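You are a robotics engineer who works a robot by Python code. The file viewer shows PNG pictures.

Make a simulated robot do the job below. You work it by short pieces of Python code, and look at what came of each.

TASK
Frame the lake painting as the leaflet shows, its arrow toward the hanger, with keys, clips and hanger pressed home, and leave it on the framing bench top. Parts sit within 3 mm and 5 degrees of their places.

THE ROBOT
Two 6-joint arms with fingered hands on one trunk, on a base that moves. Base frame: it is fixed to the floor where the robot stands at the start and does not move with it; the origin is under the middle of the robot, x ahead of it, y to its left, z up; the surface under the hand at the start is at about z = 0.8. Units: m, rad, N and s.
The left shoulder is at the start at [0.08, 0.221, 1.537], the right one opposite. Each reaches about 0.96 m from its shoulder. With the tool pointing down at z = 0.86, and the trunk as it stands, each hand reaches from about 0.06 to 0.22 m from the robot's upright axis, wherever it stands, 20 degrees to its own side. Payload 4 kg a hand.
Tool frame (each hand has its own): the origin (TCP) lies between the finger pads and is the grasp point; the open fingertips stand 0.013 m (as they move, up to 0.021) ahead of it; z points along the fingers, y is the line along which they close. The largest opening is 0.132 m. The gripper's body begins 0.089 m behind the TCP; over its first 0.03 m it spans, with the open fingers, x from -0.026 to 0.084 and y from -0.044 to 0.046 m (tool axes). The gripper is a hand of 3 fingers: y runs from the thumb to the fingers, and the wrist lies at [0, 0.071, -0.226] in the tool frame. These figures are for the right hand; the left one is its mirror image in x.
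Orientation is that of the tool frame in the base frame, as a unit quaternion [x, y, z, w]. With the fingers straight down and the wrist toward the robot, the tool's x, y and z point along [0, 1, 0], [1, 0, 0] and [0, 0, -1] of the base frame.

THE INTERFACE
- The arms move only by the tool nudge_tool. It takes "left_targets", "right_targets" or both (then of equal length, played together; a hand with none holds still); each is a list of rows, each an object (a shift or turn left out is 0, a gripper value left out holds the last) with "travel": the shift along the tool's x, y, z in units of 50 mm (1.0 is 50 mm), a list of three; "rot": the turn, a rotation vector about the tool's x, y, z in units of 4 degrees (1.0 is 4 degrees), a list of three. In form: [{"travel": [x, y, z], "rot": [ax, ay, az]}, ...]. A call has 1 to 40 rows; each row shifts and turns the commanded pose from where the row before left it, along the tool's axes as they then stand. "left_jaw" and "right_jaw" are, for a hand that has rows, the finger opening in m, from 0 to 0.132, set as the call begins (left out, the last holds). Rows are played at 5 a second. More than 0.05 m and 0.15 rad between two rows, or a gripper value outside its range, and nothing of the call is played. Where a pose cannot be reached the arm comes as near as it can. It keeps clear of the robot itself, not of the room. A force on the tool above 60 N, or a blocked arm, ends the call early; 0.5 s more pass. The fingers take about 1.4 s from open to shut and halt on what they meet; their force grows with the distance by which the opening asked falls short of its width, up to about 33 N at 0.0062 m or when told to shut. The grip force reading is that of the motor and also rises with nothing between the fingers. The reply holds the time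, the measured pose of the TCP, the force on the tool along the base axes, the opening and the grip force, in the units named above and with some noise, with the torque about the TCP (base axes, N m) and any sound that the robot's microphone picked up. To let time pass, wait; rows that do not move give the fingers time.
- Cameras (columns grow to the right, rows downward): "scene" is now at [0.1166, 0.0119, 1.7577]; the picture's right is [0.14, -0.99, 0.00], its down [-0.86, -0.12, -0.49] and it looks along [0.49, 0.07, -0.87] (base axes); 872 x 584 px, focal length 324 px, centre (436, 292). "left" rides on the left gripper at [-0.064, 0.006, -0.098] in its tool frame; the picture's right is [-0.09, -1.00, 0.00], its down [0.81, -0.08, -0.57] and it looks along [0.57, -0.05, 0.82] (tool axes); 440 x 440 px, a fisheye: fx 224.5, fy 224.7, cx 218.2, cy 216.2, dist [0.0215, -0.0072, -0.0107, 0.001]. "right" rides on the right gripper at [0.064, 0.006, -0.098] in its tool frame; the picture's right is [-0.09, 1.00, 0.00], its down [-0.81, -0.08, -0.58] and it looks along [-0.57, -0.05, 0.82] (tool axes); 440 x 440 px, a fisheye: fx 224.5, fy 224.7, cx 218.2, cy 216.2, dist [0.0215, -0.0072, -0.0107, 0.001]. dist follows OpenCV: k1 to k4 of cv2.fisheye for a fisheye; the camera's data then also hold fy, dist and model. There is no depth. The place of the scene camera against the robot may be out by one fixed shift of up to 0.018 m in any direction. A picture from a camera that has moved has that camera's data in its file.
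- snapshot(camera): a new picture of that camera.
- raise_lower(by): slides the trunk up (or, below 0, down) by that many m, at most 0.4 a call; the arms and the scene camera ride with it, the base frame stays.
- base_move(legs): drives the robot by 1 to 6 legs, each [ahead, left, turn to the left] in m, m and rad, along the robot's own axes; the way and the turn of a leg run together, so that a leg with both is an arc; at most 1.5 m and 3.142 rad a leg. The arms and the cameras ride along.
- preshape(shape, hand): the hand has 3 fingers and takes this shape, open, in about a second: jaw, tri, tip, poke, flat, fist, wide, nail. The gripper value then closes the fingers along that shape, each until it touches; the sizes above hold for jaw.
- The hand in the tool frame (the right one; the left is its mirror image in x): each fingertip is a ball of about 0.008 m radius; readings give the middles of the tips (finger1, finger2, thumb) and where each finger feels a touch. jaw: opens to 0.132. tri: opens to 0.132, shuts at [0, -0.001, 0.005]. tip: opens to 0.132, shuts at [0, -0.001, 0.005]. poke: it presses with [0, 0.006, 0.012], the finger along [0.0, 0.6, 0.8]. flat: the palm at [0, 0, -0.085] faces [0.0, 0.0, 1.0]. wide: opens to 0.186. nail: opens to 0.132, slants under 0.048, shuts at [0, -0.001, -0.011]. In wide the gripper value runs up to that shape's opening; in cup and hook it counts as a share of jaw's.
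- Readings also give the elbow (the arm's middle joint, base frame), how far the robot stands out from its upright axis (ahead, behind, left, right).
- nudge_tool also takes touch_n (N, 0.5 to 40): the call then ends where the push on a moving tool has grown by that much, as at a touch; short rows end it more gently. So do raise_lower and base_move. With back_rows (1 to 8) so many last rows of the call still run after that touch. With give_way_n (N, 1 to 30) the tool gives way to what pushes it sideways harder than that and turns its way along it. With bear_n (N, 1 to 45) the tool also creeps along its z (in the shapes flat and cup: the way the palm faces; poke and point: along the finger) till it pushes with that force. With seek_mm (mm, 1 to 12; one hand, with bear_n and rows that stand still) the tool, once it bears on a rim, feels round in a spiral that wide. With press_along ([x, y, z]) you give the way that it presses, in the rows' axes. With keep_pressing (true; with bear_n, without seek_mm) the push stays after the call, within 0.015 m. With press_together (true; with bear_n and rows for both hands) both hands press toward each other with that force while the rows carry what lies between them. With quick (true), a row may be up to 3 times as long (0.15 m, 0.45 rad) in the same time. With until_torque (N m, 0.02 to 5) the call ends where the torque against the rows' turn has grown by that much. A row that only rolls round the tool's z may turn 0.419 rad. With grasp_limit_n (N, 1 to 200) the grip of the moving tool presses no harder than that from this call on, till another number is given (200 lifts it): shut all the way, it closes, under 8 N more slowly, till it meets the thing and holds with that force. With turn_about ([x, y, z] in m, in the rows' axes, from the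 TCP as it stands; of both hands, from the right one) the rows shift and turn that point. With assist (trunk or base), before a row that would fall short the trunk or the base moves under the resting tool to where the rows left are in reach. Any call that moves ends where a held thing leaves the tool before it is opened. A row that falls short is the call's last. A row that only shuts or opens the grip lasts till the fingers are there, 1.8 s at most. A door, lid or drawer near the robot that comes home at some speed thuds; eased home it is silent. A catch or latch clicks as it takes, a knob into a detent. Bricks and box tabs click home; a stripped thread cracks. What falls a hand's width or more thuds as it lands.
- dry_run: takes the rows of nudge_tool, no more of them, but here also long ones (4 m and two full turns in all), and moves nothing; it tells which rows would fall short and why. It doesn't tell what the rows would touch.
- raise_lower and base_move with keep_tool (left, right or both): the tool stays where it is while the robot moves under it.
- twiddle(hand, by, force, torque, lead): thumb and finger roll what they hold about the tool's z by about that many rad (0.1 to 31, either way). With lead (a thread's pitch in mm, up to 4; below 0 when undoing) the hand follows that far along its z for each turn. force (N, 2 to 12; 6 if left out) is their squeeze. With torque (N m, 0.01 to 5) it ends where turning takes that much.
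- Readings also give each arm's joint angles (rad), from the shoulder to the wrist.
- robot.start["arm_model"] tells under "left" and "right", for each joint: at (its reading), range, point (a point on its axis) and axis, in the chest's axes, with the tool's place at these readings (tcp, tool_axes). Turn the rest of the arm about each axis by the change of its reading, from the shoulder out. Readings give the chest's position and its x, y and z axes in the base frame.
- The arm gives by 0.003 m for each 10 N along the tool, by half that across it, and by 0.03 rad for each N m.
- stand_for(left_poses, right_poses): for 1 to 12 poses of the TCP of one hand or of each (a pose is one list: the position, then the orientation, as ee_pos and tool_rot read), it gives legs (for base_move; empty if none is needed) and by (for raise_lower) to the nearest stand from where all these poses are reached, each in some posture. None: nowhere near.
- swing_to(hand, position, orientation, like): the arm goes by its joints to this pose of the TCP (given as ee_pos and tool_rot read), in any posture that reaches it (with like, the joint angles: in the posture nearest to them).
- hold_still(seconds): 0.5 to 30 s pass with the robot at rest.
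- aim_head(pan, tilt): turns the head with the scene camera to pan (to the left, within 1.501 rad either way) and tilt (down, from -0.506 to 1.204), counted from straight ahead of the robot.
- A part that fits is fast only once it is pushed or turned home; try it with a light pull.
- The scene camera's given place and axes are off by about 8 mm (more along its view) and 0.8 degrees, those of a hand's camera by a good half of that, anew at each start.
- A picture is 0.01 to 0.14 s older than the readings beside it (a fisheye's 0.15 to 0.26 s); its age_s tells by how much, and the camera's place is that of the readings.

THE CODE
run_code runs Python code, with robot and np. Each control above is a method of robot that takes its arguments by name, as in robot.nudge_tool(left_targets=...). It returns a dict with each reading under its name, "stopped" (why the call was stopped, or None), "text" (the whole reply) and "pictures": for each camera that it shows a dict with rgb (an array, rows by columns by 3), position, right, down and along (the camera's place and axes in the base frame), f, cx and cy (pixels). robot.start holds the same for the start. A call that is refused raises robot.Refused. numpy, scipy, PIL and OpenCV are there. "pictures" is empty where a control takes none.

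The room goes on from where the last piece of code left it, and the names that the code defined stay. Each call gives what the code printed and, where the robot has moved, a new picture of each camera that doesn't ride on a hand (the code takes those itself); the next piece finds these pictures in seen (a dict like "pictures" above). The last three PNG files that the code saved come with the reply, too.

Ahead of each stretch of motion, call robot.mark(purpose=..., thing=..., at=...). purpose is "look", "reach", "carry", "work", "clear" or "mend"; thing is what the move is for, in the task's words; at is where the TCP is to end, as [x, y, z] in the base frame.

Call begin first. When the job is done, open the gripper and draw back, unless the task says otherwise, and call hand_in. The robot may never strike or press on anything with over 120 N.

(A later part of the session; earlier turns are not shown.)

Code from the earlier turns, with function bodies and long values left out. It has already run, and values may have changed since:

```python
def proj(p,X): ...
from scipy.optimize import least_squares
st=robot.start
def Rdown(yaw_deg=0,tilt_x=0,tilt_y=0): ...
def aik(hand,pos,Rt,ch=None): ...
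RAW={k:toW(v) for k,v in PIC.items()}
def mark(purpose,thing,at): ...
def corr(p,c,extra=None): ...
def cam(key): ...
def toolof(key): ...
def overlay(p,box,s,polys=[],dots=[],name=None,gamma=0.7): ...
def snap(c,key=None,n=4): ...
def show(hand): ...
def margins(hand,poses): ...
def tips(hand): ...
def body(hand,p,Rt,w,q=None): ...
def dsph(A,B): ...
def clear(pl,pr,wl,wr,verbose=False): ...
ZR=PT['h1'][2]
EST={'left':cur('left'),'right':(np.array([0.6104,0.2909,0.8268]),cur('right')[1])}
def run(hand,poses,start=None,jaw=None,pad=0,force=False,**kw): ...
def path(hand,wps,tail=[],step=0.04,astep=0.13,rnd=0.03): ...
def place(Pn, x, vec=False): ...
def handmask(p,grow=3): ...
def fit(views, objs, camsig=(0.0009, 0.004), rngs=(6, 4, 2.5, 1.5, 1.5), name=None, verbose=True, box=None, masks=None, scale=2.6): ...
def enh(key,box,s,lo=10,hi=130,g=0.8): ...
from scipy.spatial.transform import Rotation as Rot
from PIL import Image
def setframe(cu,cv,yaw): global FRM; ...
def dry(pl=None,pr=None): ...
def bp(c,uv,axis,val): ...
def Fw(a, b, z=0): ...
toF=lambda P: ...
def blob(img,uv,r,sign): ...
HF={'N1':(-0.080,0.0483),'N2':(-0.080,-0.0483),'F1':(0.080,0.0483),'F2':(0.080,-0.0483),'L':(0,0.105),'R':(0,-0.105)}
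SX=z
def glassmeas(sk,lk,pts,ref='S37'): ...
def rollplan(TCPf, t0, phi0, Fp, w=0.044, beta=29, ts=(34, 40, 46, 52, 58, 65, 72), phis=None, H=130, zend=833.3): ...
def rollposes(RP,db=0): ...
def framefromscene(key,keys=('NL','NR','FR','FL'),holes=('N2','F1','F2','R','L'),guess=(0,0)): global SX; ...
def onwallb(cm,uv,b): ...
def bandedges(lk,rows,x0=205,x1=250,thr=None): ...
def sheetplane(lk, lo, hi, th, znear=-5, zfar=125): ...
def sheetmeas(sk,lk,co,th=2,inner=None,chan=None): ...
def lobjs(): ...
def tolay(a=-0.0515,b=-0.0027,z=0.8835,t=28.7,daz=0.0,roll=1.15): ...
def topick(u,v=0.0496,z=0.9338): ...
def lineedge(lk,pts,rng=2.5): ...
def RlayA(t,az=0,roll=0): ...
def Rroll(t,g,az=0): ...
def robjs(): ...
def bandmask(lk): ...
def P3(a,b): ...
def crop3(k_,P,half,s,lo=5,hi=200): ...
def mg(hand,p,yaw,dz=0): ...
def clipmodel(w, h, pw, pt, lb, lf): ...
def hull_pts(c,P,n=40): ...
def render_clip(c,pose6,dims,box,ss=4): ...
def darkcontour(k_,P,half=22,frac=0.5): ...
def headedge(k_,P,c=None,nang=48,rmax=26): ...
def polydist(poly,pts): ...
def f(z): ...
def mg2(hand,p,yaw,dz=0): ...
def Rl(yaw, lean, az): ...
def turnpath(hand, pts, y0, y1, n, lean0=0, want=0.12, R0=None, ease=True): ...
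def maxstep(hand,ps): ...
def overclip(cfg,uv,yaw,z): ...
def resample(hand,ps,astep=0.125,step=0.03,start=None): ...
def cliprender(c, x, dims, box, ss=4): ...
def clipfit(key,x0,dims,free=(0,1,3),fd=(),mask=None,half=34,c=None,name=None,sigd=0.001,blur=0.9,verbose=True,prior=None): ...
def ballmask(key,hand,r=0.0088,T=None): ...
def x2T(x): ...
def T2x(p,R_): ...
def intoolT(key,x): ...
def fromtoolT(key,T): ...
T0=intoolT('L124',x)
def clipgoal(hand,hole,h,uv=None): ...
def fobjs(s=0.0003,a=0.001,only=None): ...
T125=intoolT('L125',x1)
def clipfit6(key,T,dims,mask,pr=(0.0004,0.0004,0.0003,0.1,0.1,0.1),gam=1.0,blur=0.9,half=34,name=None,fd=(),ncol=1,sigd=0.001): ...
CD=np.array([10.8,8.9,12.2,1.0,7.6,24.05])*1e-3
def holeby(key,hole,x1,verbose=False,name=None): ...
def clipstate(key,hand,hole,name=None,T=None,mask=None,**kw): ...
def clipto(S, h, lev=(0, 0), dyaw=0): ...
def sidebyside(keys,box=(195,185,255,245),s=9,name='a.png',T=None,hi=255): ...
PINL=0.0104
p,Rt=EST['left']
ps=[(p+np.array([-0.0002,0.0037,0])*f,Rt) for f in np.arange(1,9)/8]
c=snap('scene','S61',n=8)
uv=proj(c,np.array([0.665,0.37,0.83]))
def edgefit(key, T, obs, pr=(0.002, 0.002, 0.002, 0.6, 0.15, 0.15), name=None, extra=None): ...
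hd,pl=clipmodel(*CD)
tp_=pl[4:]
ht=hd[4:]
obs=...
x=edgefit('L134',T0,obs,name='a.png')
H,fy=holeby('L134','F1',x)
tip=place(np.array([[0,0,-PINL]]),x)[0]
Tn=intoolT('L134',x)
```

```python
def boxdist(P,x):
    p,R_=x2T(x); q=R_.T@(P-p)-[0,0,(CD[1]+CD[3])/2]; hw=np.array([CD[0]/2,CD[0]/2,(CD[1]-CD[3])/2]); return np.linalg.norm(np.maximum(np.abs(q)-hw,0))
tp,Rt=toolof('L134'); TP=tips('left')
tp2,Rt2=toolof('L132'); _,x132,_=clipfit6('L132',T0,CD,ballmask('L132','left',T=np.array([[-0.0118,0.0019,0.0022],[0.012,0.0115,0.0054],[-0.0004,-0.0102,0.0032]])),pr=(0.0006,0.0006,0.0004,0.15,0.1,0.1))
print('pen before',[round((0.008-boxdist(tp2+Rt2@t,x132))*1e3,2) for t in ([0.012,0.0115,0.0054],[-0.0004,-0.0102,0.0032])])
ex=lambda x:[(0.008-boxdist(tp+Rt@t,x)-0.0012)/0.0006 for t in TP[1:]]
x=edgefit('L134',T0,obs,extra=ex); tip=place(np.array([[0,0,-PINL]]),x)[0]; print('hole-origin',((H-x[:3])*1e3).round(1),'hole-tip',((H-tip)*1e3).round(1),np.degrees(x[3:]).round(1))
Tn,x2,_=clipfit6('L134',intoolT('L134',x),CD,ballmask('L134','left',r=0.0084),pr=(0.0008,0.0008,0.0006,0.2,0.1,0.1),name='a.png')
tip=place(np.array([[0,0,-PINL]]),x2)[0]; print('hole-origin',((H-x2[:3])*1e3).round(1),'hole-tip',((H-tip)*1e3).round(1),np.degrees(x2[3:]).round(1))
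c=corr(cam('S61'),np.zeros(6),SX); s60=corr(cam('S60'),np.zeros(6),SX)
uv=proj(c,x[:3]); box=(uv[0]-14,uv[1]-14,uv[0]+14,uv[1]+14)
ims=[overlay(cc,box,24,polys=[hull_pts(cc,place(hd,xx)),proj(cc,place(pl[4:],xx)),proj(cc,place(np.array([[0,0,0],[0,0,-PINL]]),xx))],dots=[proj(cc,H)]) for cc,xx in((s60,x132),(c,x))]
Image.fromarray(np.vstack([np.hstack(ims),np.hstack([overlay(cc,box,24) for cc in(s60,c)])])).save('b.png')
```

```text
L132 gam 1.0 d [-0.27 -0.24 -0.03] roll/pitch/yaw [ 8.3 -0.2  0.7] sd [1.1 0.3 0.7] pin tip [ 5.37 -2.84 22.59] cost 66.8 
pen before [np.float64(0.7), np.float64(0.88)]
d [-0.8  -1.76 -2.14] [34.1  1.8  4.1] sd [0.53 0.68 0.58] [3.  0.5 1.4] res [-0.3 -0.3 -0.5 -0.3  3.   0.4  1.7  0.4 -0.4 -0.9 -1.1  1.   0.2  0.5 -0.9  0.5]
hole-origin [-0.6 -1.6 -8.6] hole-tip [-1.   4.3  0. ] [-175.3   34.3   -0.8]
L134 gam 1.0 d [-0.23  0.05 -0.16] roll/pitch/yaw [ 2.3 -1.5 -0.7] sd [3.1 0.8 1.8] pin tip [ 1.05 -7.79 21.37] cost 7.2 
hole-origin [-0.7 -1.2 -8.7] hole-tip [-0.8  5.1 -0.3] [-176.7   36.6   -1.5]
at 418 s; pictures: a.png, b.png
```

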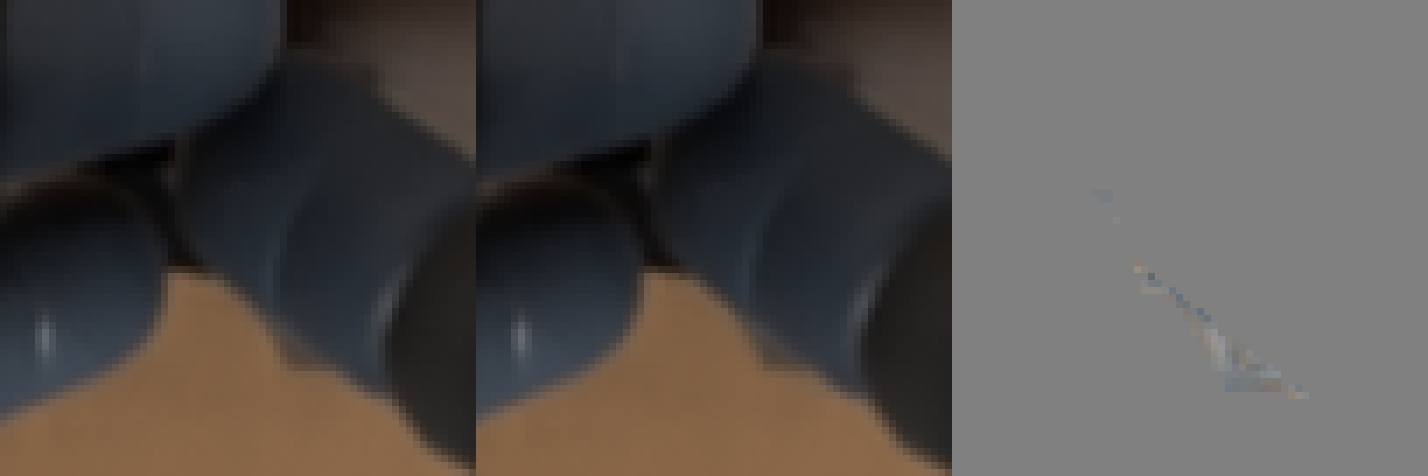

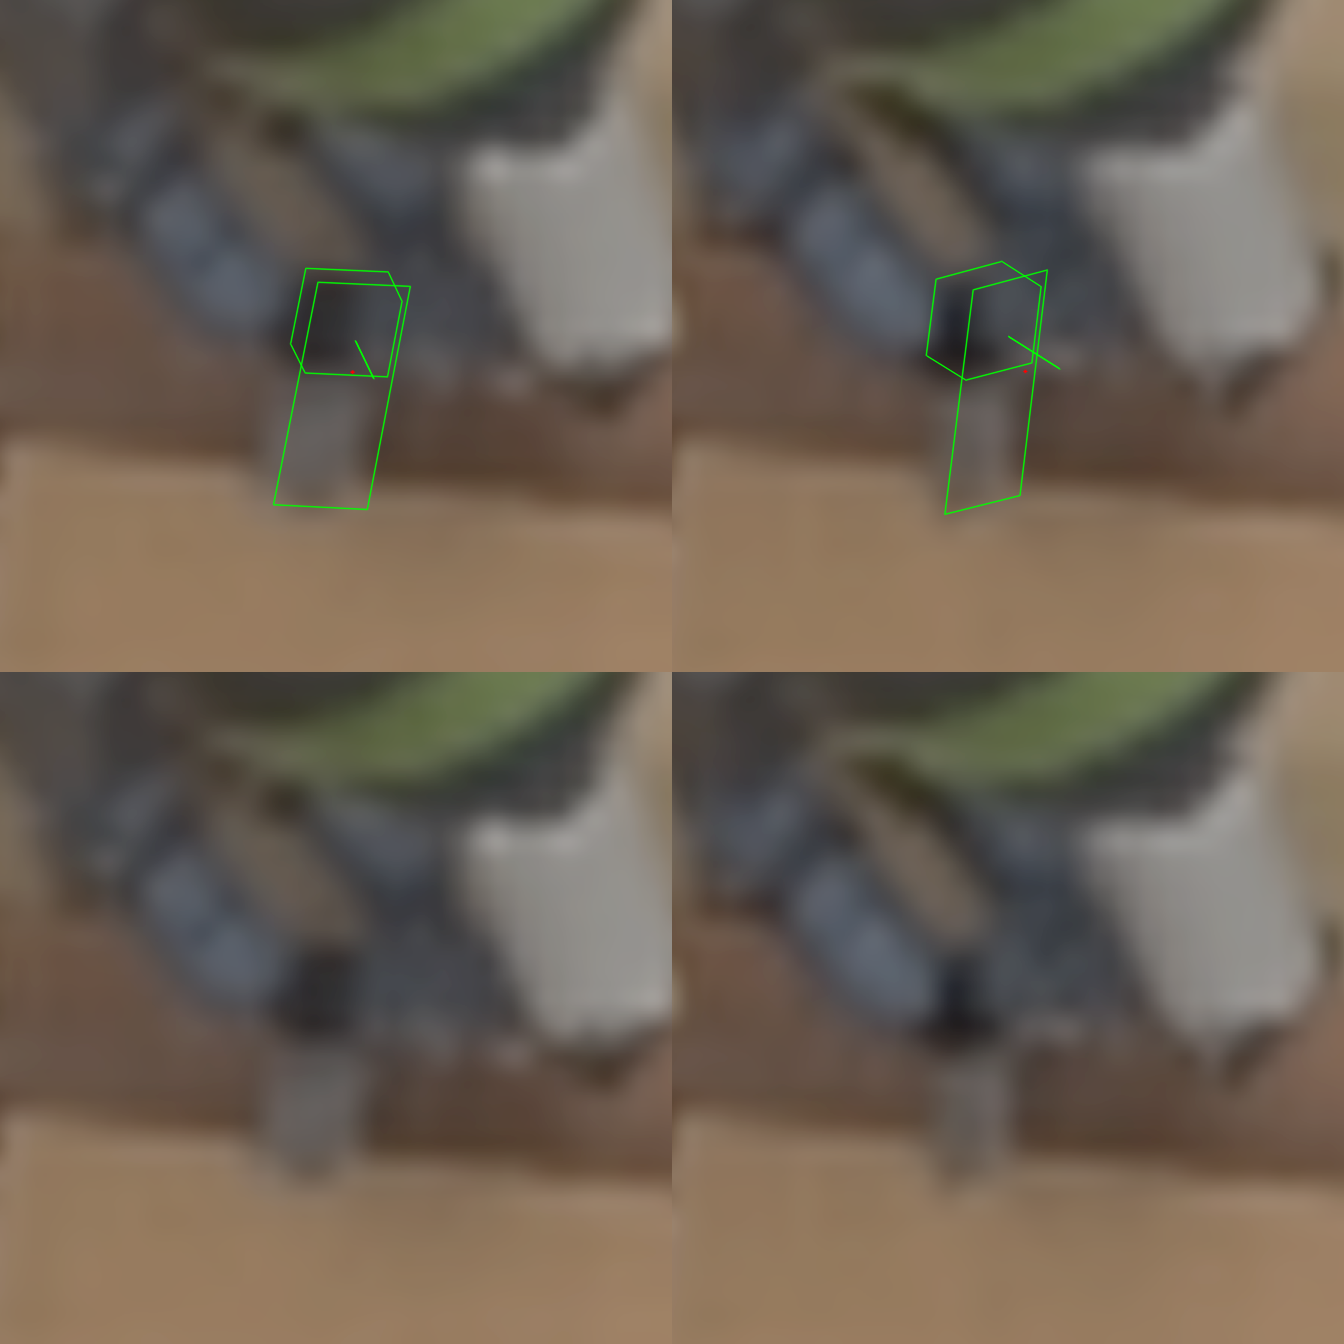

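```python
T134=intoolT('L134',(x+x2)/2)
p,Rt=EST['left']
ps=[(p+[0,0,0.0014],Rt),(p+[-0.0003,0.0024,0.0014],Rt),(p+[-0.0005,0.0048,0.0014],Rt)]
mark('mend','clip',ps[-1][0]); r=run('left',ps,pad=2)
snap('left','L135'); print(tips('left'))
Tn,x2,_=clipfit6('L135',T134,CD,ballmask('L135','left',r=0.0084),pr=(0.0008,0.0008,0.0006,0.2,0.1,0.1))
H,fy=holeby('L135','F1',x2)
for xx in (x2,fromtoolT('L135',T134)):
    tip=place(np.array([[0,0,-PINL]]),xx)[0]; print('hole-origin',((H-xx[:3])*1e3).round(1),'hole-tip',((H-tip)*1e3).round(1),np.degrees(xx[3:]).round(1))
sidebyside(['L134','L135'],box=(190,178,255,245),T=T134,s=9)
```

```text
t 418.6 stopped None rows 5 margin 0.219
  | left_touch: [-, [0.0081, 0.0058, 0.013], [0.0023, -0.0034, 0.0076]]
left pos [0.6646 0.3699 0.8484] yaw 60.79 z [ 0.0023  0.0266 -0.9996] F [0.1 0.5 0.3] T [ 0.02 -0.   -0.02] w 0.0 g 6.6 q [ 0.    0.29  1.17  0.59 -1.79  1.1 ]
   fused [0.6643 0.3695 0.8483] err mm [ 0.4 -0.6  0.2] deg [-0.04 -0.02  0.05]
[[-0.0115  0.003   0.0031]
 [ 0.0119  0.008   0.0053]
 [-0.0005 -0.0069  0.0026]]
L135 gam 1.0 d [-0.28  0.11 -0.23] roll/pitch/yaw [ 4.9 -1.1 -0.2] sd [4.3 1.3 2.1] pin tip [ 0.42 -8.62 20.69] cost 6.1 
   cam d [-0.8  1.1 -1.3] n 309
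hole-origin [ -1.2  -3.8 -10.3] hole-tip [-1.3  2.9 -2.4] [-176.7   40.5   -1.8]
hole-origin [-1.  -4.6 -9.9] hole-tip [-1.3  1.4 -1.5] [-175.9   35.6   -1.1]
at 419 s; pictures: scene, a.png
```

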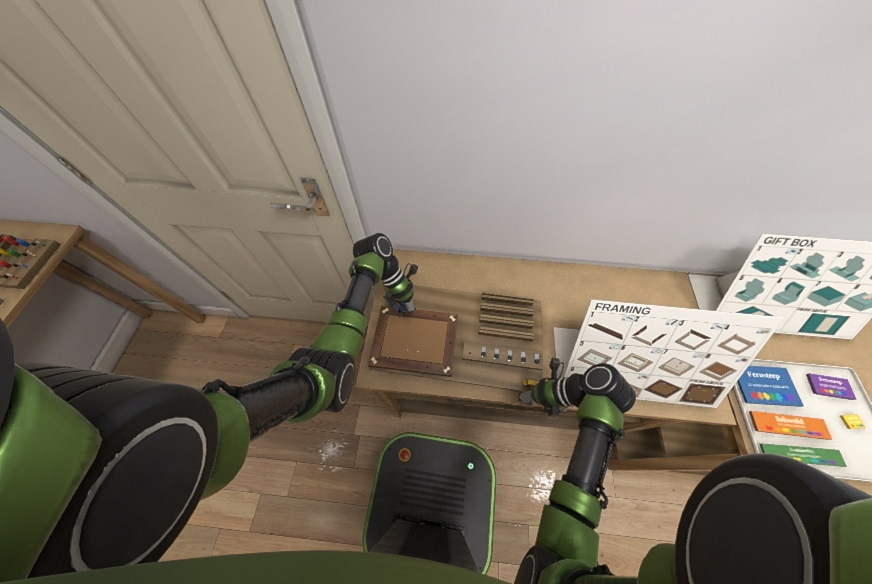

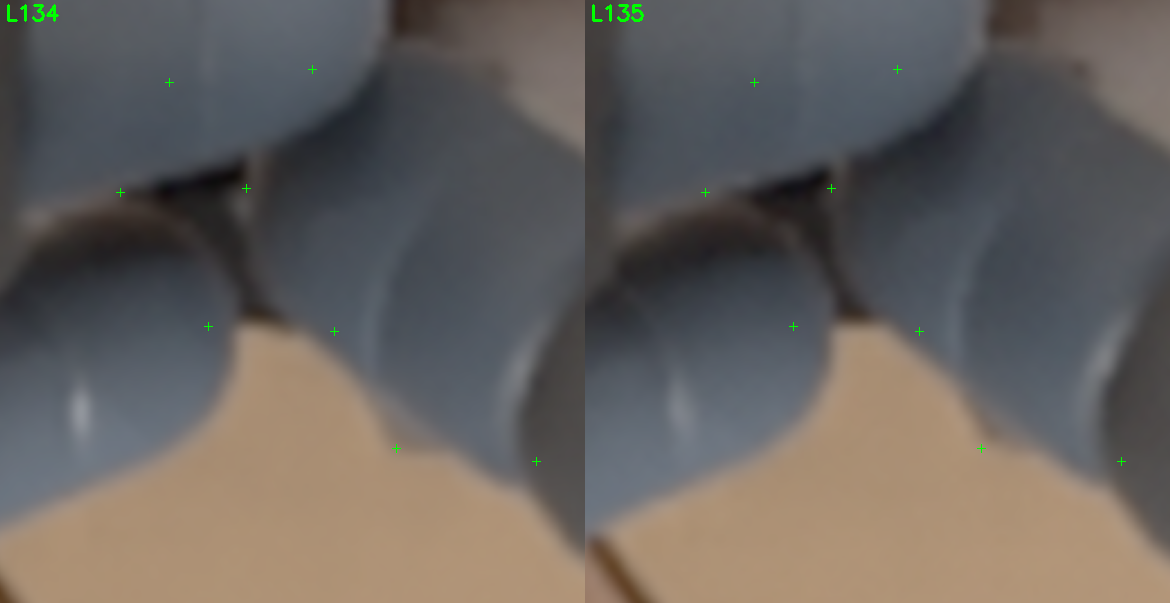

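```python
T135=intoolT('L135',(x2+fromtoolT('L135',T134))/2)
p,Rt=EST['left']
ps=[(p+[-0.0009,0.0020,0.0],Rt),(p+[-0.0009,0.0020,-0.0018],Rt),(p+[-0.0009,0.0018,-0.0031],Rt)]
mark('mend','clip',ps[-1][0]); r=run('left',ps,pad=2)
def rolledstate(key,T):
    snap('left',key); print(tips('left'))
    Tn,x2,_=clipfit6(key,T,CD,ballmask(key,'left',r=0.0084),pr=(0.0008,0.0008,0.0006,0.2,0.1,0.1))
    H,fy=holeby(key,'F1',x2)
    for xx in (x2,fromtoolT(key,T)):
        tip=place(np.array([[0,0,-PINL]]),xx)[0]; print('hole-origin',((H-xx[:3])*1e3).round(1),'hole-tip',((H-tip)*1e3).round(1),np.degrees(xx[3:]).round(1))
    return Tn,x2,H
T136,x2,H=rolledstate('L136',T135)
sidebyside(['L135','L136'],box=(190,178,255,245),T=T134,s=9)
```

```text
t 419.8 stopped None rows 5 margin 0.216
  | left_touch: [-, [0.0083, 0.0054, 0.0125], [0.0011, -0.0021, 0.0068]]
left pos [0.6627 0.3713 0.8463] yaw 60.79 z [ 0.0023  0.0266 -0.9996] F [-0.1  0.6  2.9] T [0.01 0.02 0.01] w 0.0001 g 6.7 q [ 0.01  0.29  1.16  0.58 -1.79  1.09]
   fused [0.6634 0.3713 0.8458] err mm [ 0.3 -0.5  0.8] deg [ 0.03 -0.03 -0.01]
[[-0.0115  0.003   0.0031]
 [ 0.0113  0.0089  0.0053]
 [ 0.0006 -0.0055  0.0021]]
L136 gam 1.0 d [-0.   -0.07  0.06] roll/pitch/yaw [-4.  -1.9 -1.3] sd [9.3 4.4 4.8] pin tip [ 1.85 -7.46 21.84] cost 0.4 
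   cam d [-1.5  1.7 -0.2] n 295
hole-origin [ 0.6 -7.8 -6.9] hole-tip [ 0.8 -2.   1.7] [-178.5   34.1   -2.2]
hole-origin [ 0.3 -7.3 -7.3] hole-tip [ 0.1 -0.9  0.9] [-176.3   38.    -1.4]
at 420 s; pictures: scene, a.png
```

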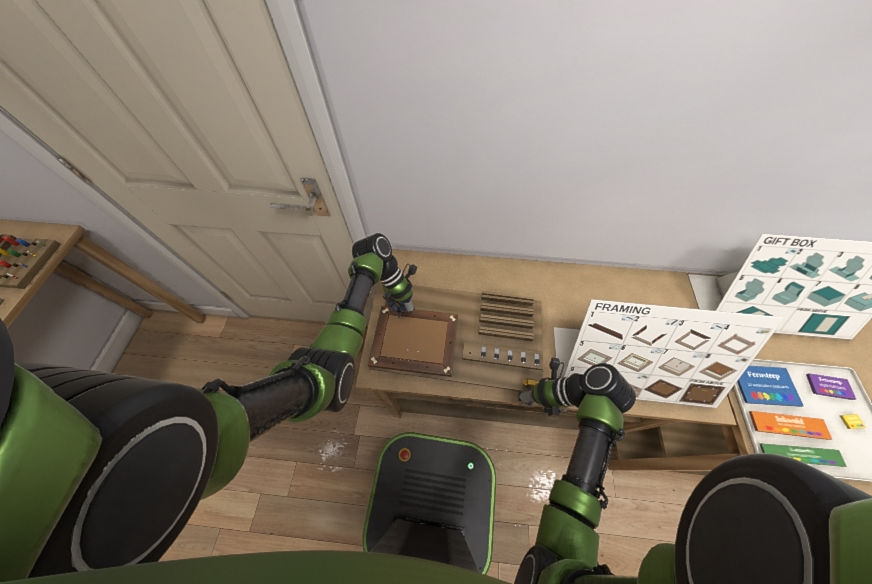

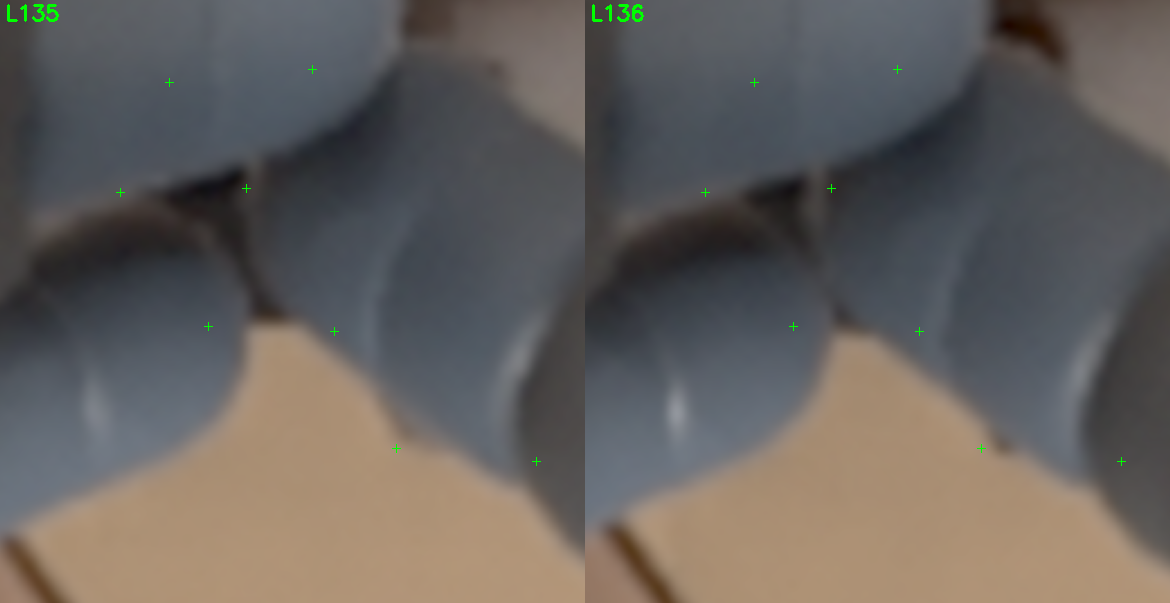

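```python
c=snap('left','L137',n=8)
circ=np.array([H+0.0023*np.array([np.cos(a),np.sin(a),0]) for a in np.arange(16)*np.pi/8])
def pinpts(x,r=0.002,L=None):
    L=L or PINL; return place(np.array([[r*np.cos(a),r*np.sin(a),z] for z in(0,-L) for a in np.arange(16)*np.pi/8]),x)
xx=fromtoolT('L137',T135)
box=(205,165,255,210)
a=overlay(c,box,16,polys=[proj(c,circ),hull_pts(c,pinpts(xx))],gamma=0.55); b=overlay(c,box,16,gamma=0.55)
Image.fromarray(np.hstack([a,b])).save('a.png')
```

```text
at 420 s; pictures: a.png
```

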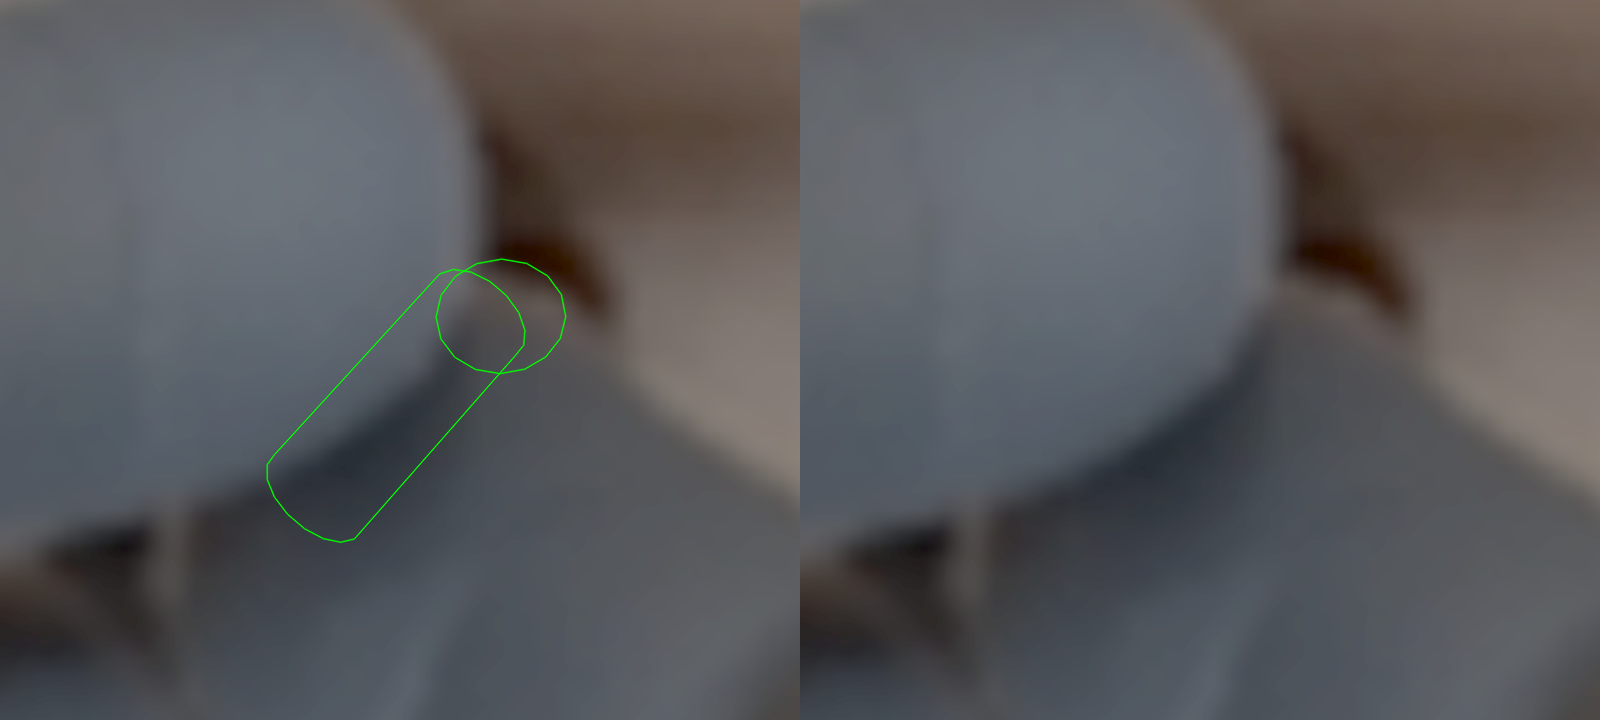

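```python
ims=[]
for k,h in(('L137','F2'),('L126','F2'),('L122','R'),('L137','L')):
    X_,C_,E_=fit([k],fobjs(),camsig=(0.002,0.003),verbose=False); cc=C_[k]; P=Fw(*HF[h],ZR); uv=proj(cc,P); box=(uv[0]-10,uv[1]-10,uv[0]+10,uv[1]+10)
    ims.append(np.vstack([overlay(cc,box,18,polys=[proj(cc,P+0.0023*np.array([[np.cos(a),np.sin(a),0] for a in np.arange(16)*np.pi/8]))],gamma=0.55),overlay(cc,box,18,gamma=0.55)]))
Image.fromarray(np.hstack([i[:718,:358] for i in ims])).save('a.png')
X_,C_,E_=fit(['L137'],fobjs(),camsig=(0.002,0.003),name='b.png')
```

```text
cam L137 d mm [-1.53  1.74 -0.17] deg [-0.08  0.    0.09]
  R1 [0.5811 0.2101 0.8238] yaw -88.90  n 37 mad 0.10
  R2 [0.4992 0.3135 0.8238] yaw 181.11  n 108 mad 0.12
  R3 [0.577  0.4201 0.8238] yaw 91.07  n 76 mad 0.09
  R4 [0.6591 0.3166 0.8238] yaw 1.10  n 74 mad 0.04
at 420 s; pictures: a.png, b.png
```

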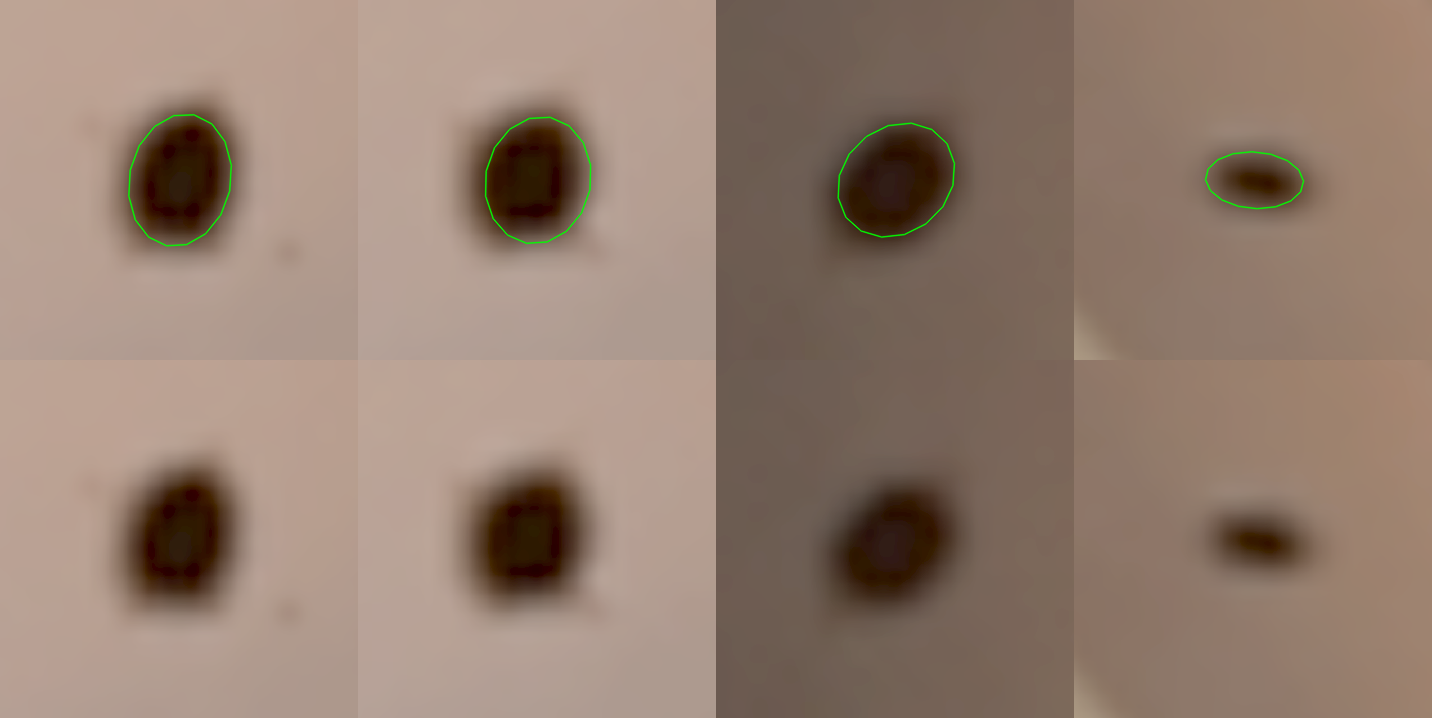

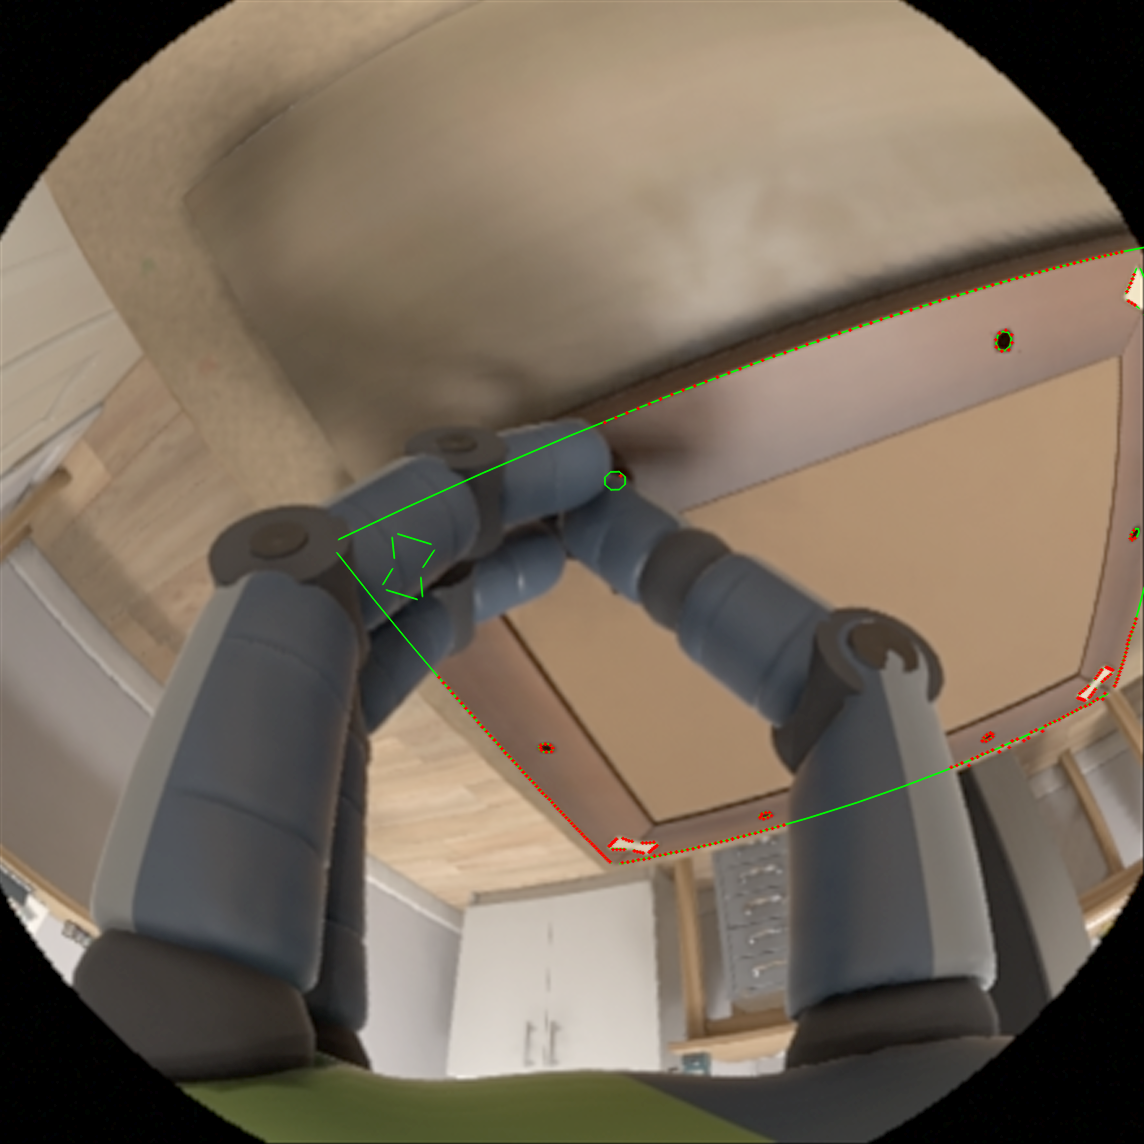

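```python
for k in ['L%d'%i for i in range(112,126)]+['R%d'%i for i in range(85,95)]:
    if k not in RAW: continue
    c=cam(k); P=Fw(*HF['F1'],ZR); uv=proj(c,P); D=np.linalg.norm(P-c['position'])
    if np.hypot(*(uv-220))<215 and not handmask(c)[int(np.clip(uv[1],0,439)),int(np.clip(uv[0],0,439))]: print(k,uv.round(0),round(D,3))
for k in ('L121','L122','L125'):
    X_,C_,E_=fit([k],fobjs(),camsig=(0.003,0.003),verbose=False); cc=C_[k]; out={}
    for h in HF:
        P=Fw(*HF[h],ZR); uv=proj(cc,P)
        if np.hypot(*(uv-220))<225 and uv.min()>10 and uv.max()<430 and not handmask(cc)[int(uv[1]),int(uv[0])]:
            out[h]=(toF(bp(cc,blob(cc['rgb'],uv,5.5,-1),2,ZR))*1e3).round(2).tolist()
    print(k,out)
```

```text
L112 [238.  85.] 0.236
L113 [247.  88.] 0.231
L114 [366. 115.] 0.192
L117 [232.  84.] 0.24
L118 [236. 171.] 0.262
L119 [224. 176.] 0.255
R89 [137.  47.] 0.212
L121 {'N1': [-79.88, 47.83], 'N2': [-80.62, -49.11], 'F2': [80.49, -47.64], 'L': [0.47, 105.93]}
L122 {'F2': [80.04, -47.64], 'R': [0.17, -105.21]}
L125 {'F2': [79.88, -47.64], 'R': [0.2, -105.24]}
at 420 s; pictures: none, as the robot has not moved
```

```python
FRM_now=FRM.copy()
for k in ('L112','L113','L114','L117','L118','L119'):
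    try:
        X_,C_,E_=fit([k],fobjs(),camsig=(0.006,0.004),rngs=(10,8,6,4,2.5,1.5,1.5),verbose=False); cc=C_[k]; out={}
        for h in HF:
            P=Fw(*HF[h],ZR); uv=proj(cc,P)
            if np.hypot(*(uv-220))<225 and uv.min()>10 and uv.max()<430 and not handmask(cc)[int(uv[1]),int(uv[0])]:
                out[h]=(toF(bp(cc,blob(cc['rgb'],uv,4,-1),2,ZR))*1e3).round(2).tolist()
        print(k,((cc['position']-cam(k)['position'])*1e3).round(1),out)
    except Exception as e: print(k,e)
```

```text
L112 [ 2.2  1.6 -3.2] {'N1': [-80.07, 47.48], 'F1': [79.14, 48.21], 'F2': [78.59, -47.15], 'R': [-0.17, -105.47]}
L113 [ 1.9  0.6 -2.7] {'N1': [-80.2, 47.11], 'F1': [79.3, 47.95], 'F2': [65.1, -40.94], 'R': [0.48, -105.47]}
L114 [-1.4 -1.2 -3.3] {'N1': [-79.94, 47.97], 'N2': [-80.06, -48.23], 'F1': [80.39, 48.21], 'F2': [80.57, -47.67], 'R': [0.36, -105.63]}
L117 [ 0.4  0.3 -4.3] {'N1': [-79.06, 47.04], 'F1': [62.71, 47.15], 'F2': [83.46, -59.48], 'R': [-0.97, -103.89]}
L118 [0.8 0.5 1.3] {'N2': [-80.03, -49.39], 'F1': [76.72, 46.5], 'F2': [76.84, -47.88], 'L': [-0.44, 104.91], 'R': [-1.21, -105.07]}
L119 [0.5 4.  0.8] {'N2': [-79.87, -48.55], 'F1': [100.98, 63.53], 'F2': [82.27, -46.77], 'L': [-1.03, 104.75], 'R': [0.25, -104.72]}
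at 420 s; pictures: none, as the robot has not moved
```

```python
p,Rt=EST['left']; print(p)
ps=[(p+[0,-0.002*i,0],Rt) for i in (1,2,3)]
mark('mend','clip',ps[-1][0]); r=run('left',ps,pad=2)
snap('left','L138'); print(tips('left'))
sidebyside(['L134','L136','L138'],box=(190,170,255,245),T=T134,s=9)
H,fy=holeby('L138','F1',fromtoolT('L138',T134))
```

```text
[0.663  0.3718 0.845 ]
t 420.9 stopped None rows 5 margin 0.228
  | left_touch: [-, [0.0088, 0.0067, 0.0138], [0.0006, -0.0042, 0.0075]]
left pos [0.6634 0.3645 0.8448] yaw 60.91 z [ 0.0004  0.0272 -0.9996] F [-0.1  1.9  1.5] T [ 0.03 -0.01  0.03] w 0.0012 g 6.7 q [-0.    0.29  1.16  0.59 -1.78  1.1 ]
   fused [0.6637 0.3654 0.8452] err mm [ 0.6 -0.4  0.2] deg [0.11 0.04 0.04]
[[-0.0115  0.003   0.0031]
 [ 0.0113  0.0089  0.0053]
 [-0.0005 -0.0073  0.0027]]
   cam d [-1.4  2.6 -1.2] n 302
at 421 s; pictures: scene, a.png
```

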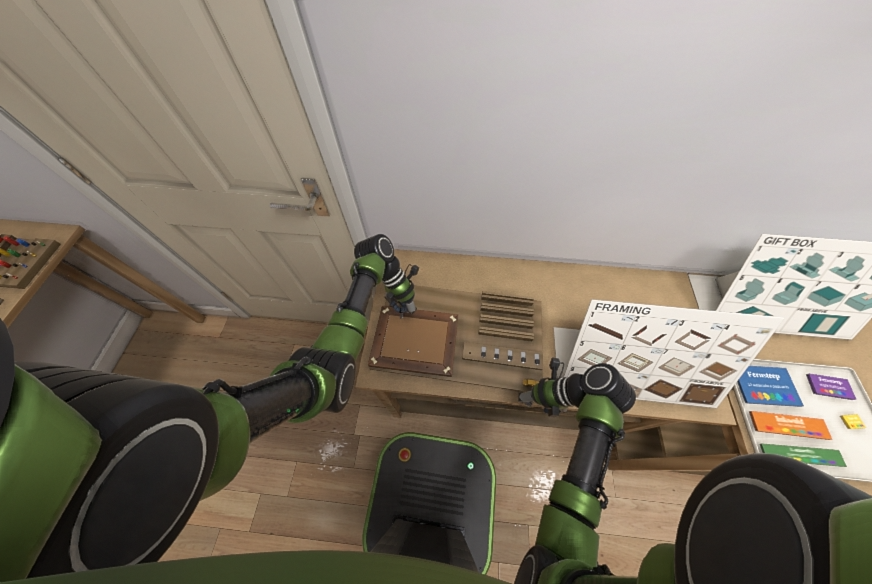

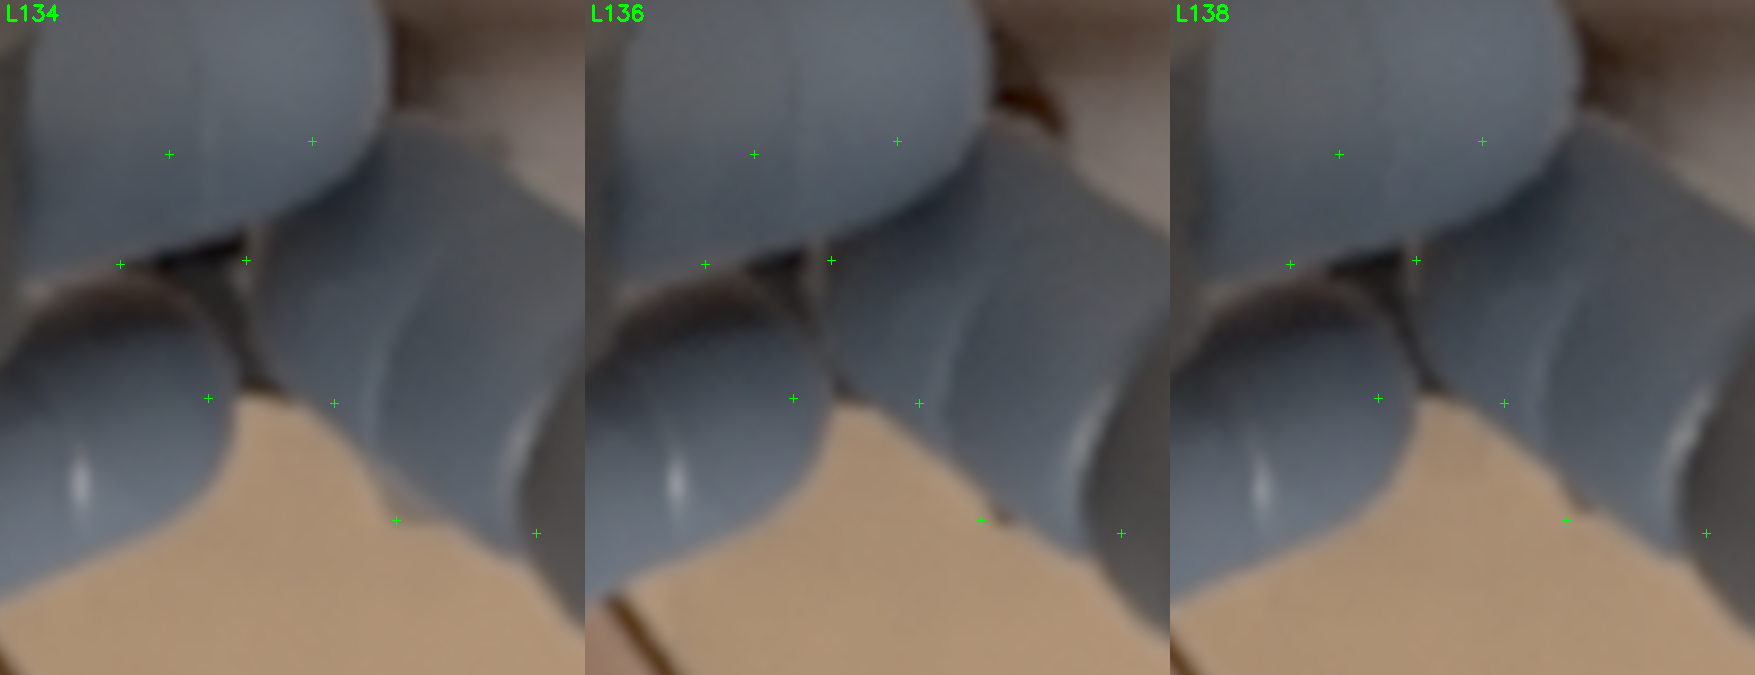

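```python
tgt=H.copy(); pL=EST['left']; BL=body('left',*pL,0.005); mk=handmask(cam('R95'),grow=8); c95=cam('R95'); tp95,R95=toolof('R95')
def camat(p,R_,c=c95,tp=tp95,R0=R95):
    q=dict(c); D=R_@R0.T; q['position']=p+D@(c['position']-tp)
    for k in('right','down','along'): q[k]=D@c[k]
    return q
res=[]; rng_=np.random.default_rng(0)
for it in range(6000):
    p=np.array([rng_.uniform(0.52,0.72),rng_.uniform(0.15,0.30),rng_.uniform(0.85,0.88)]); yaw=rng_.uniform(-200,-40); R_=Rdown(yaw,rng_.uniform(-25,25),rng_.uniform(-25,25))
    q=camat(p,R_); d=q['position']-tgt; D=np.linalg.norm(d); el=np.degrees(np.arcsin(d[2]/D))
    if el>44 or D>0.2: continue
    uv=proj(q,tgt)
    if np.hypot(*(uv-220))>195 or mk[int(uv[1]),int(uv[0])]: continue
    o=[m for m,q_ in aik('right',p,R_) if q_[5]<0]
    if not o or o[0]<0.1: continue
    B=body('right',p,R_,0.028); cl=dsph(BL,B); low=(B[:,2]-B[:,3]).min()
    if cl<0.02 or low<0.838: continue
    res.append((D,el,np.degrees(np.arctan2(d[1],d[0])),p,yaw,R_,cl,o[0],uv))
res.sort(key=lambda r:r[0])
for r in res[:15]: print(round(r[0],3),round(r[1]),round(r[2]),r[3].round(3),round(r[4]),r[5][:,2].round(2),round(r[6],3),round(r[7],2),r[8].round())
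```

```text
0.187 40 -93 [0.585 0.281 0.869] -109 [-0.07  0.38 -0.92] 0.02 0.63 [104. 120.]
0.191 35 -100 [0.569 0.291 0.877] -119 [-0.12  0.52 -0.85] 0.025 0.66 [103. 106.]
0.192 40 -107 [0.571 0.287 0.862] -116 [ 0.11  0.34 -0.93] 0.033 0.75 [103. 122.]
0.194 44 -102 [0.569 0.277 0.872] -106 [-0.01  0.29 -0.96] 0.039 0.74 [ 94. 101.]
0.194 40 -60 [0.668 0.249 0.853] -101 [-0.03 -0.01 -1.  ] 0.022 0.37 [ 87. 236.]
0.195 41 -54 [0.671 0.234 0.861] -85 [-0.1  -0.08 -0.99] 0.023 0.26 [ 52. 204.]
0.196 42 -111 [0.554 0.277 0.863] -110 [ 0.06  0.22 -0.97] 0.053 0.81 [ 75. 106.]
0.197 32 -64 [0.641 0.238 0.86 ] -101 [-0.34  0.09 -0.94] 0.025 0.24 [ 62. 194.]
0.198 41 -42 [0.71  0.23  0.859] -69 [ 0.03 -0.15 -0.99] 0.025 0.14 [ 32. 218.]
0.199 34 -109 [0.552 0.28  0.861] -128 [-0.07  0.31 -0.95] 0.036 0.44 [ 61. 146.]
0.199 42 -52 [0.694 0.239 0.854] -91 [ 0.1  -0.13 -0.99] 0.022 0.33 [ 70. 261.]
0.199 43 -52 [0.692 0.233 0.858] -59 [ 0.    0.16 -0.99] 0.038 0.16 [ 63. 151.]
0.2 36 -75 [0.616 0.232 0.865] -79 [-0.23  0.34 -0.91] 0.043 0.31 [85. 95.]
0.2 31 -104 [0.558 0.279 0.867] -122 [-0.1   0.47 -0.88] 0.039 0.71 [ 79. 124.]
0.2 32 -68 [0.629 0.239 0.868] -100 [-0.36  0.18 -0.92] 0.027 0.28 [ 66. 167.]
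at 421 s; pictures: none, as the robot has not moved
```

```python
pr,Rr=EST['right']; gl=np.array([0.556,0.280,0.864]); Rl_=Rdown(-112,-13,2)
print(Rl_[:,2]); q=camat(gl,Rl_); d=q['position']-tgt; print(np.linalg.norm(d),np.degrees(np.arcsin(d[2]/np.linalg.norm(d))),proj(q,tgt))
if Rl_[1,2]<0: Rl_=Rdown(-112,13,2); print(Rl_[:,2]); q=camat(gl,Rl_); d=q['position']-tgt; print(np.linalg.norm(d),np.degrees(np.arcsin(d[2]/np.linalg.norm(d))),proj(q,tgt))
ps=path('right',[((0.50,0.06,0.885),Rdown(-98,4)),((0.545,0.2,0.88),Rdown(-108,10)),(gl,Rl_)],step=0.035)
print(len(ps),margins('right',ps),maxstep('right',ps)); print(dry(None,ps)); clear([EST['left']]*len(ps),ps,0.005,0.028)
```

```text
[-0.0527 -0.2213 -0.9738]
0.16945887883369878 54.71296875171096 [ 21.6672 135.8576]
[ 0.1158  0.1958 -0.9738]
0.19664280686815364 43.88934433641795 [ 80.8104 110.917 ]
10 (0.306, 0.14) (0.048, np.float64(0.035))
every row is in reach
clear: arms 0.051 sheetsL 0.170 sheetsR 0.026 leaflet 0.074 lowL 0.832 lowR 0.846
at 421 s; pictures: scene
```

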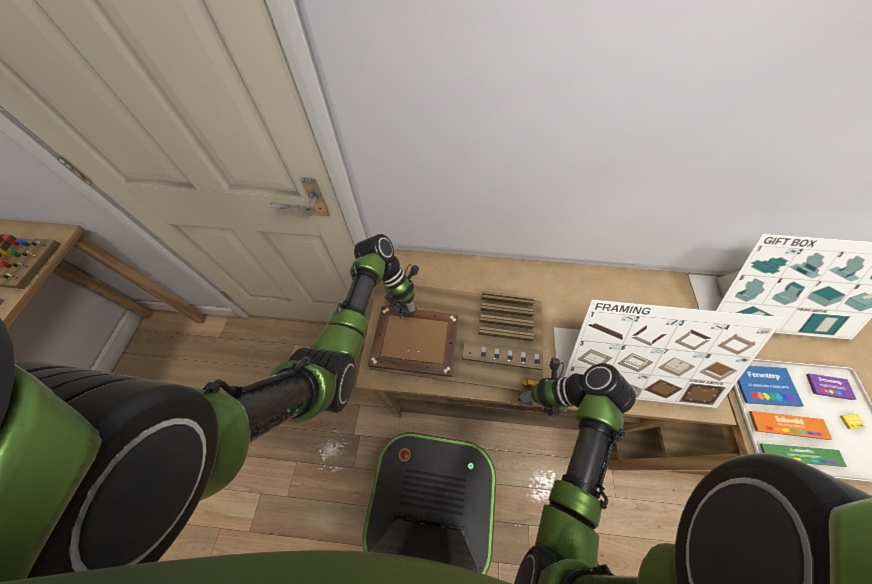

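```python
gl=np.array([0.558,0.286,0.860]); Rl_=Rdown(-112,17,2)
ps=path('right',[((0.50,0.06,0.885),Rdown(-98,4)),((0.545,0.2,0.88),Rdown(-108,11)),(gl,Rl_)],step=0.04)
o=clear([EST['left']]*len(ps),ps,0.005,0.028); assert o[0]>0.035 and o[5]>0.838
mark('look','clip',gl); r=run('right',ps,pad=3); show('left'); print(tips('left'),st['left_touch'])
c=snap('right','R96',n=8); snap('left','L139')
Image.fromarray(enh('R96',(0,0,440,440),2.4,0,220,0.8)).save('a.png')
uv=proj(c,H+[0,0,0.006]); Image.fromarray(enh('R96',(uv[0]-32,uv[1]-32,uv[0]+32,uv[1]+32),16,0,220,0.7)).save('b.png')
```

```text
clear: arms 0.050 sheetsL 0.170 sheetsR 0.026 leaflet 0.075 lowL 0.832 lowR 0.840
t 423.5 stopped None rows 12 margin 0.316
right pos [0.5577 0.2872 0.8599] yaw -111.26 z [ 0.1423  0.258  -0.9556] F [ 0.1  0.4 -0.1] T [-0.03  0.01 -0.03] w 0.0274 g 0.0 q [-0.58 -0.1   1.58  0.77 -0.73  2.13]
   fused [0.557  0.2871 0.8596] err mm [-1.   1.1 -0.4] deg [-0.05 -0.14  0.02]
left pos [0.663  0.3644 0.8448] yaw 60.77 z [ 0.001   0.0291 -0.9996] F [0.4 1.5 1.8] T [-0.01 -0.05  0.02] w 0.0001 g 7.1 q [-0.    0.29  1.16  0.59 -1.78  1.1 ]
[[-0.0115  0.003   0.0031]
 [ 0.0113  0.0089  0.0053]
 [-0.0005 -0.0073  0.0027]] [None, [0.0078, 0.007, 0.0131], [0.0011, -0.0017, 0.0072]]
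at 423 s; pictures: scene, a.png, b.png
```

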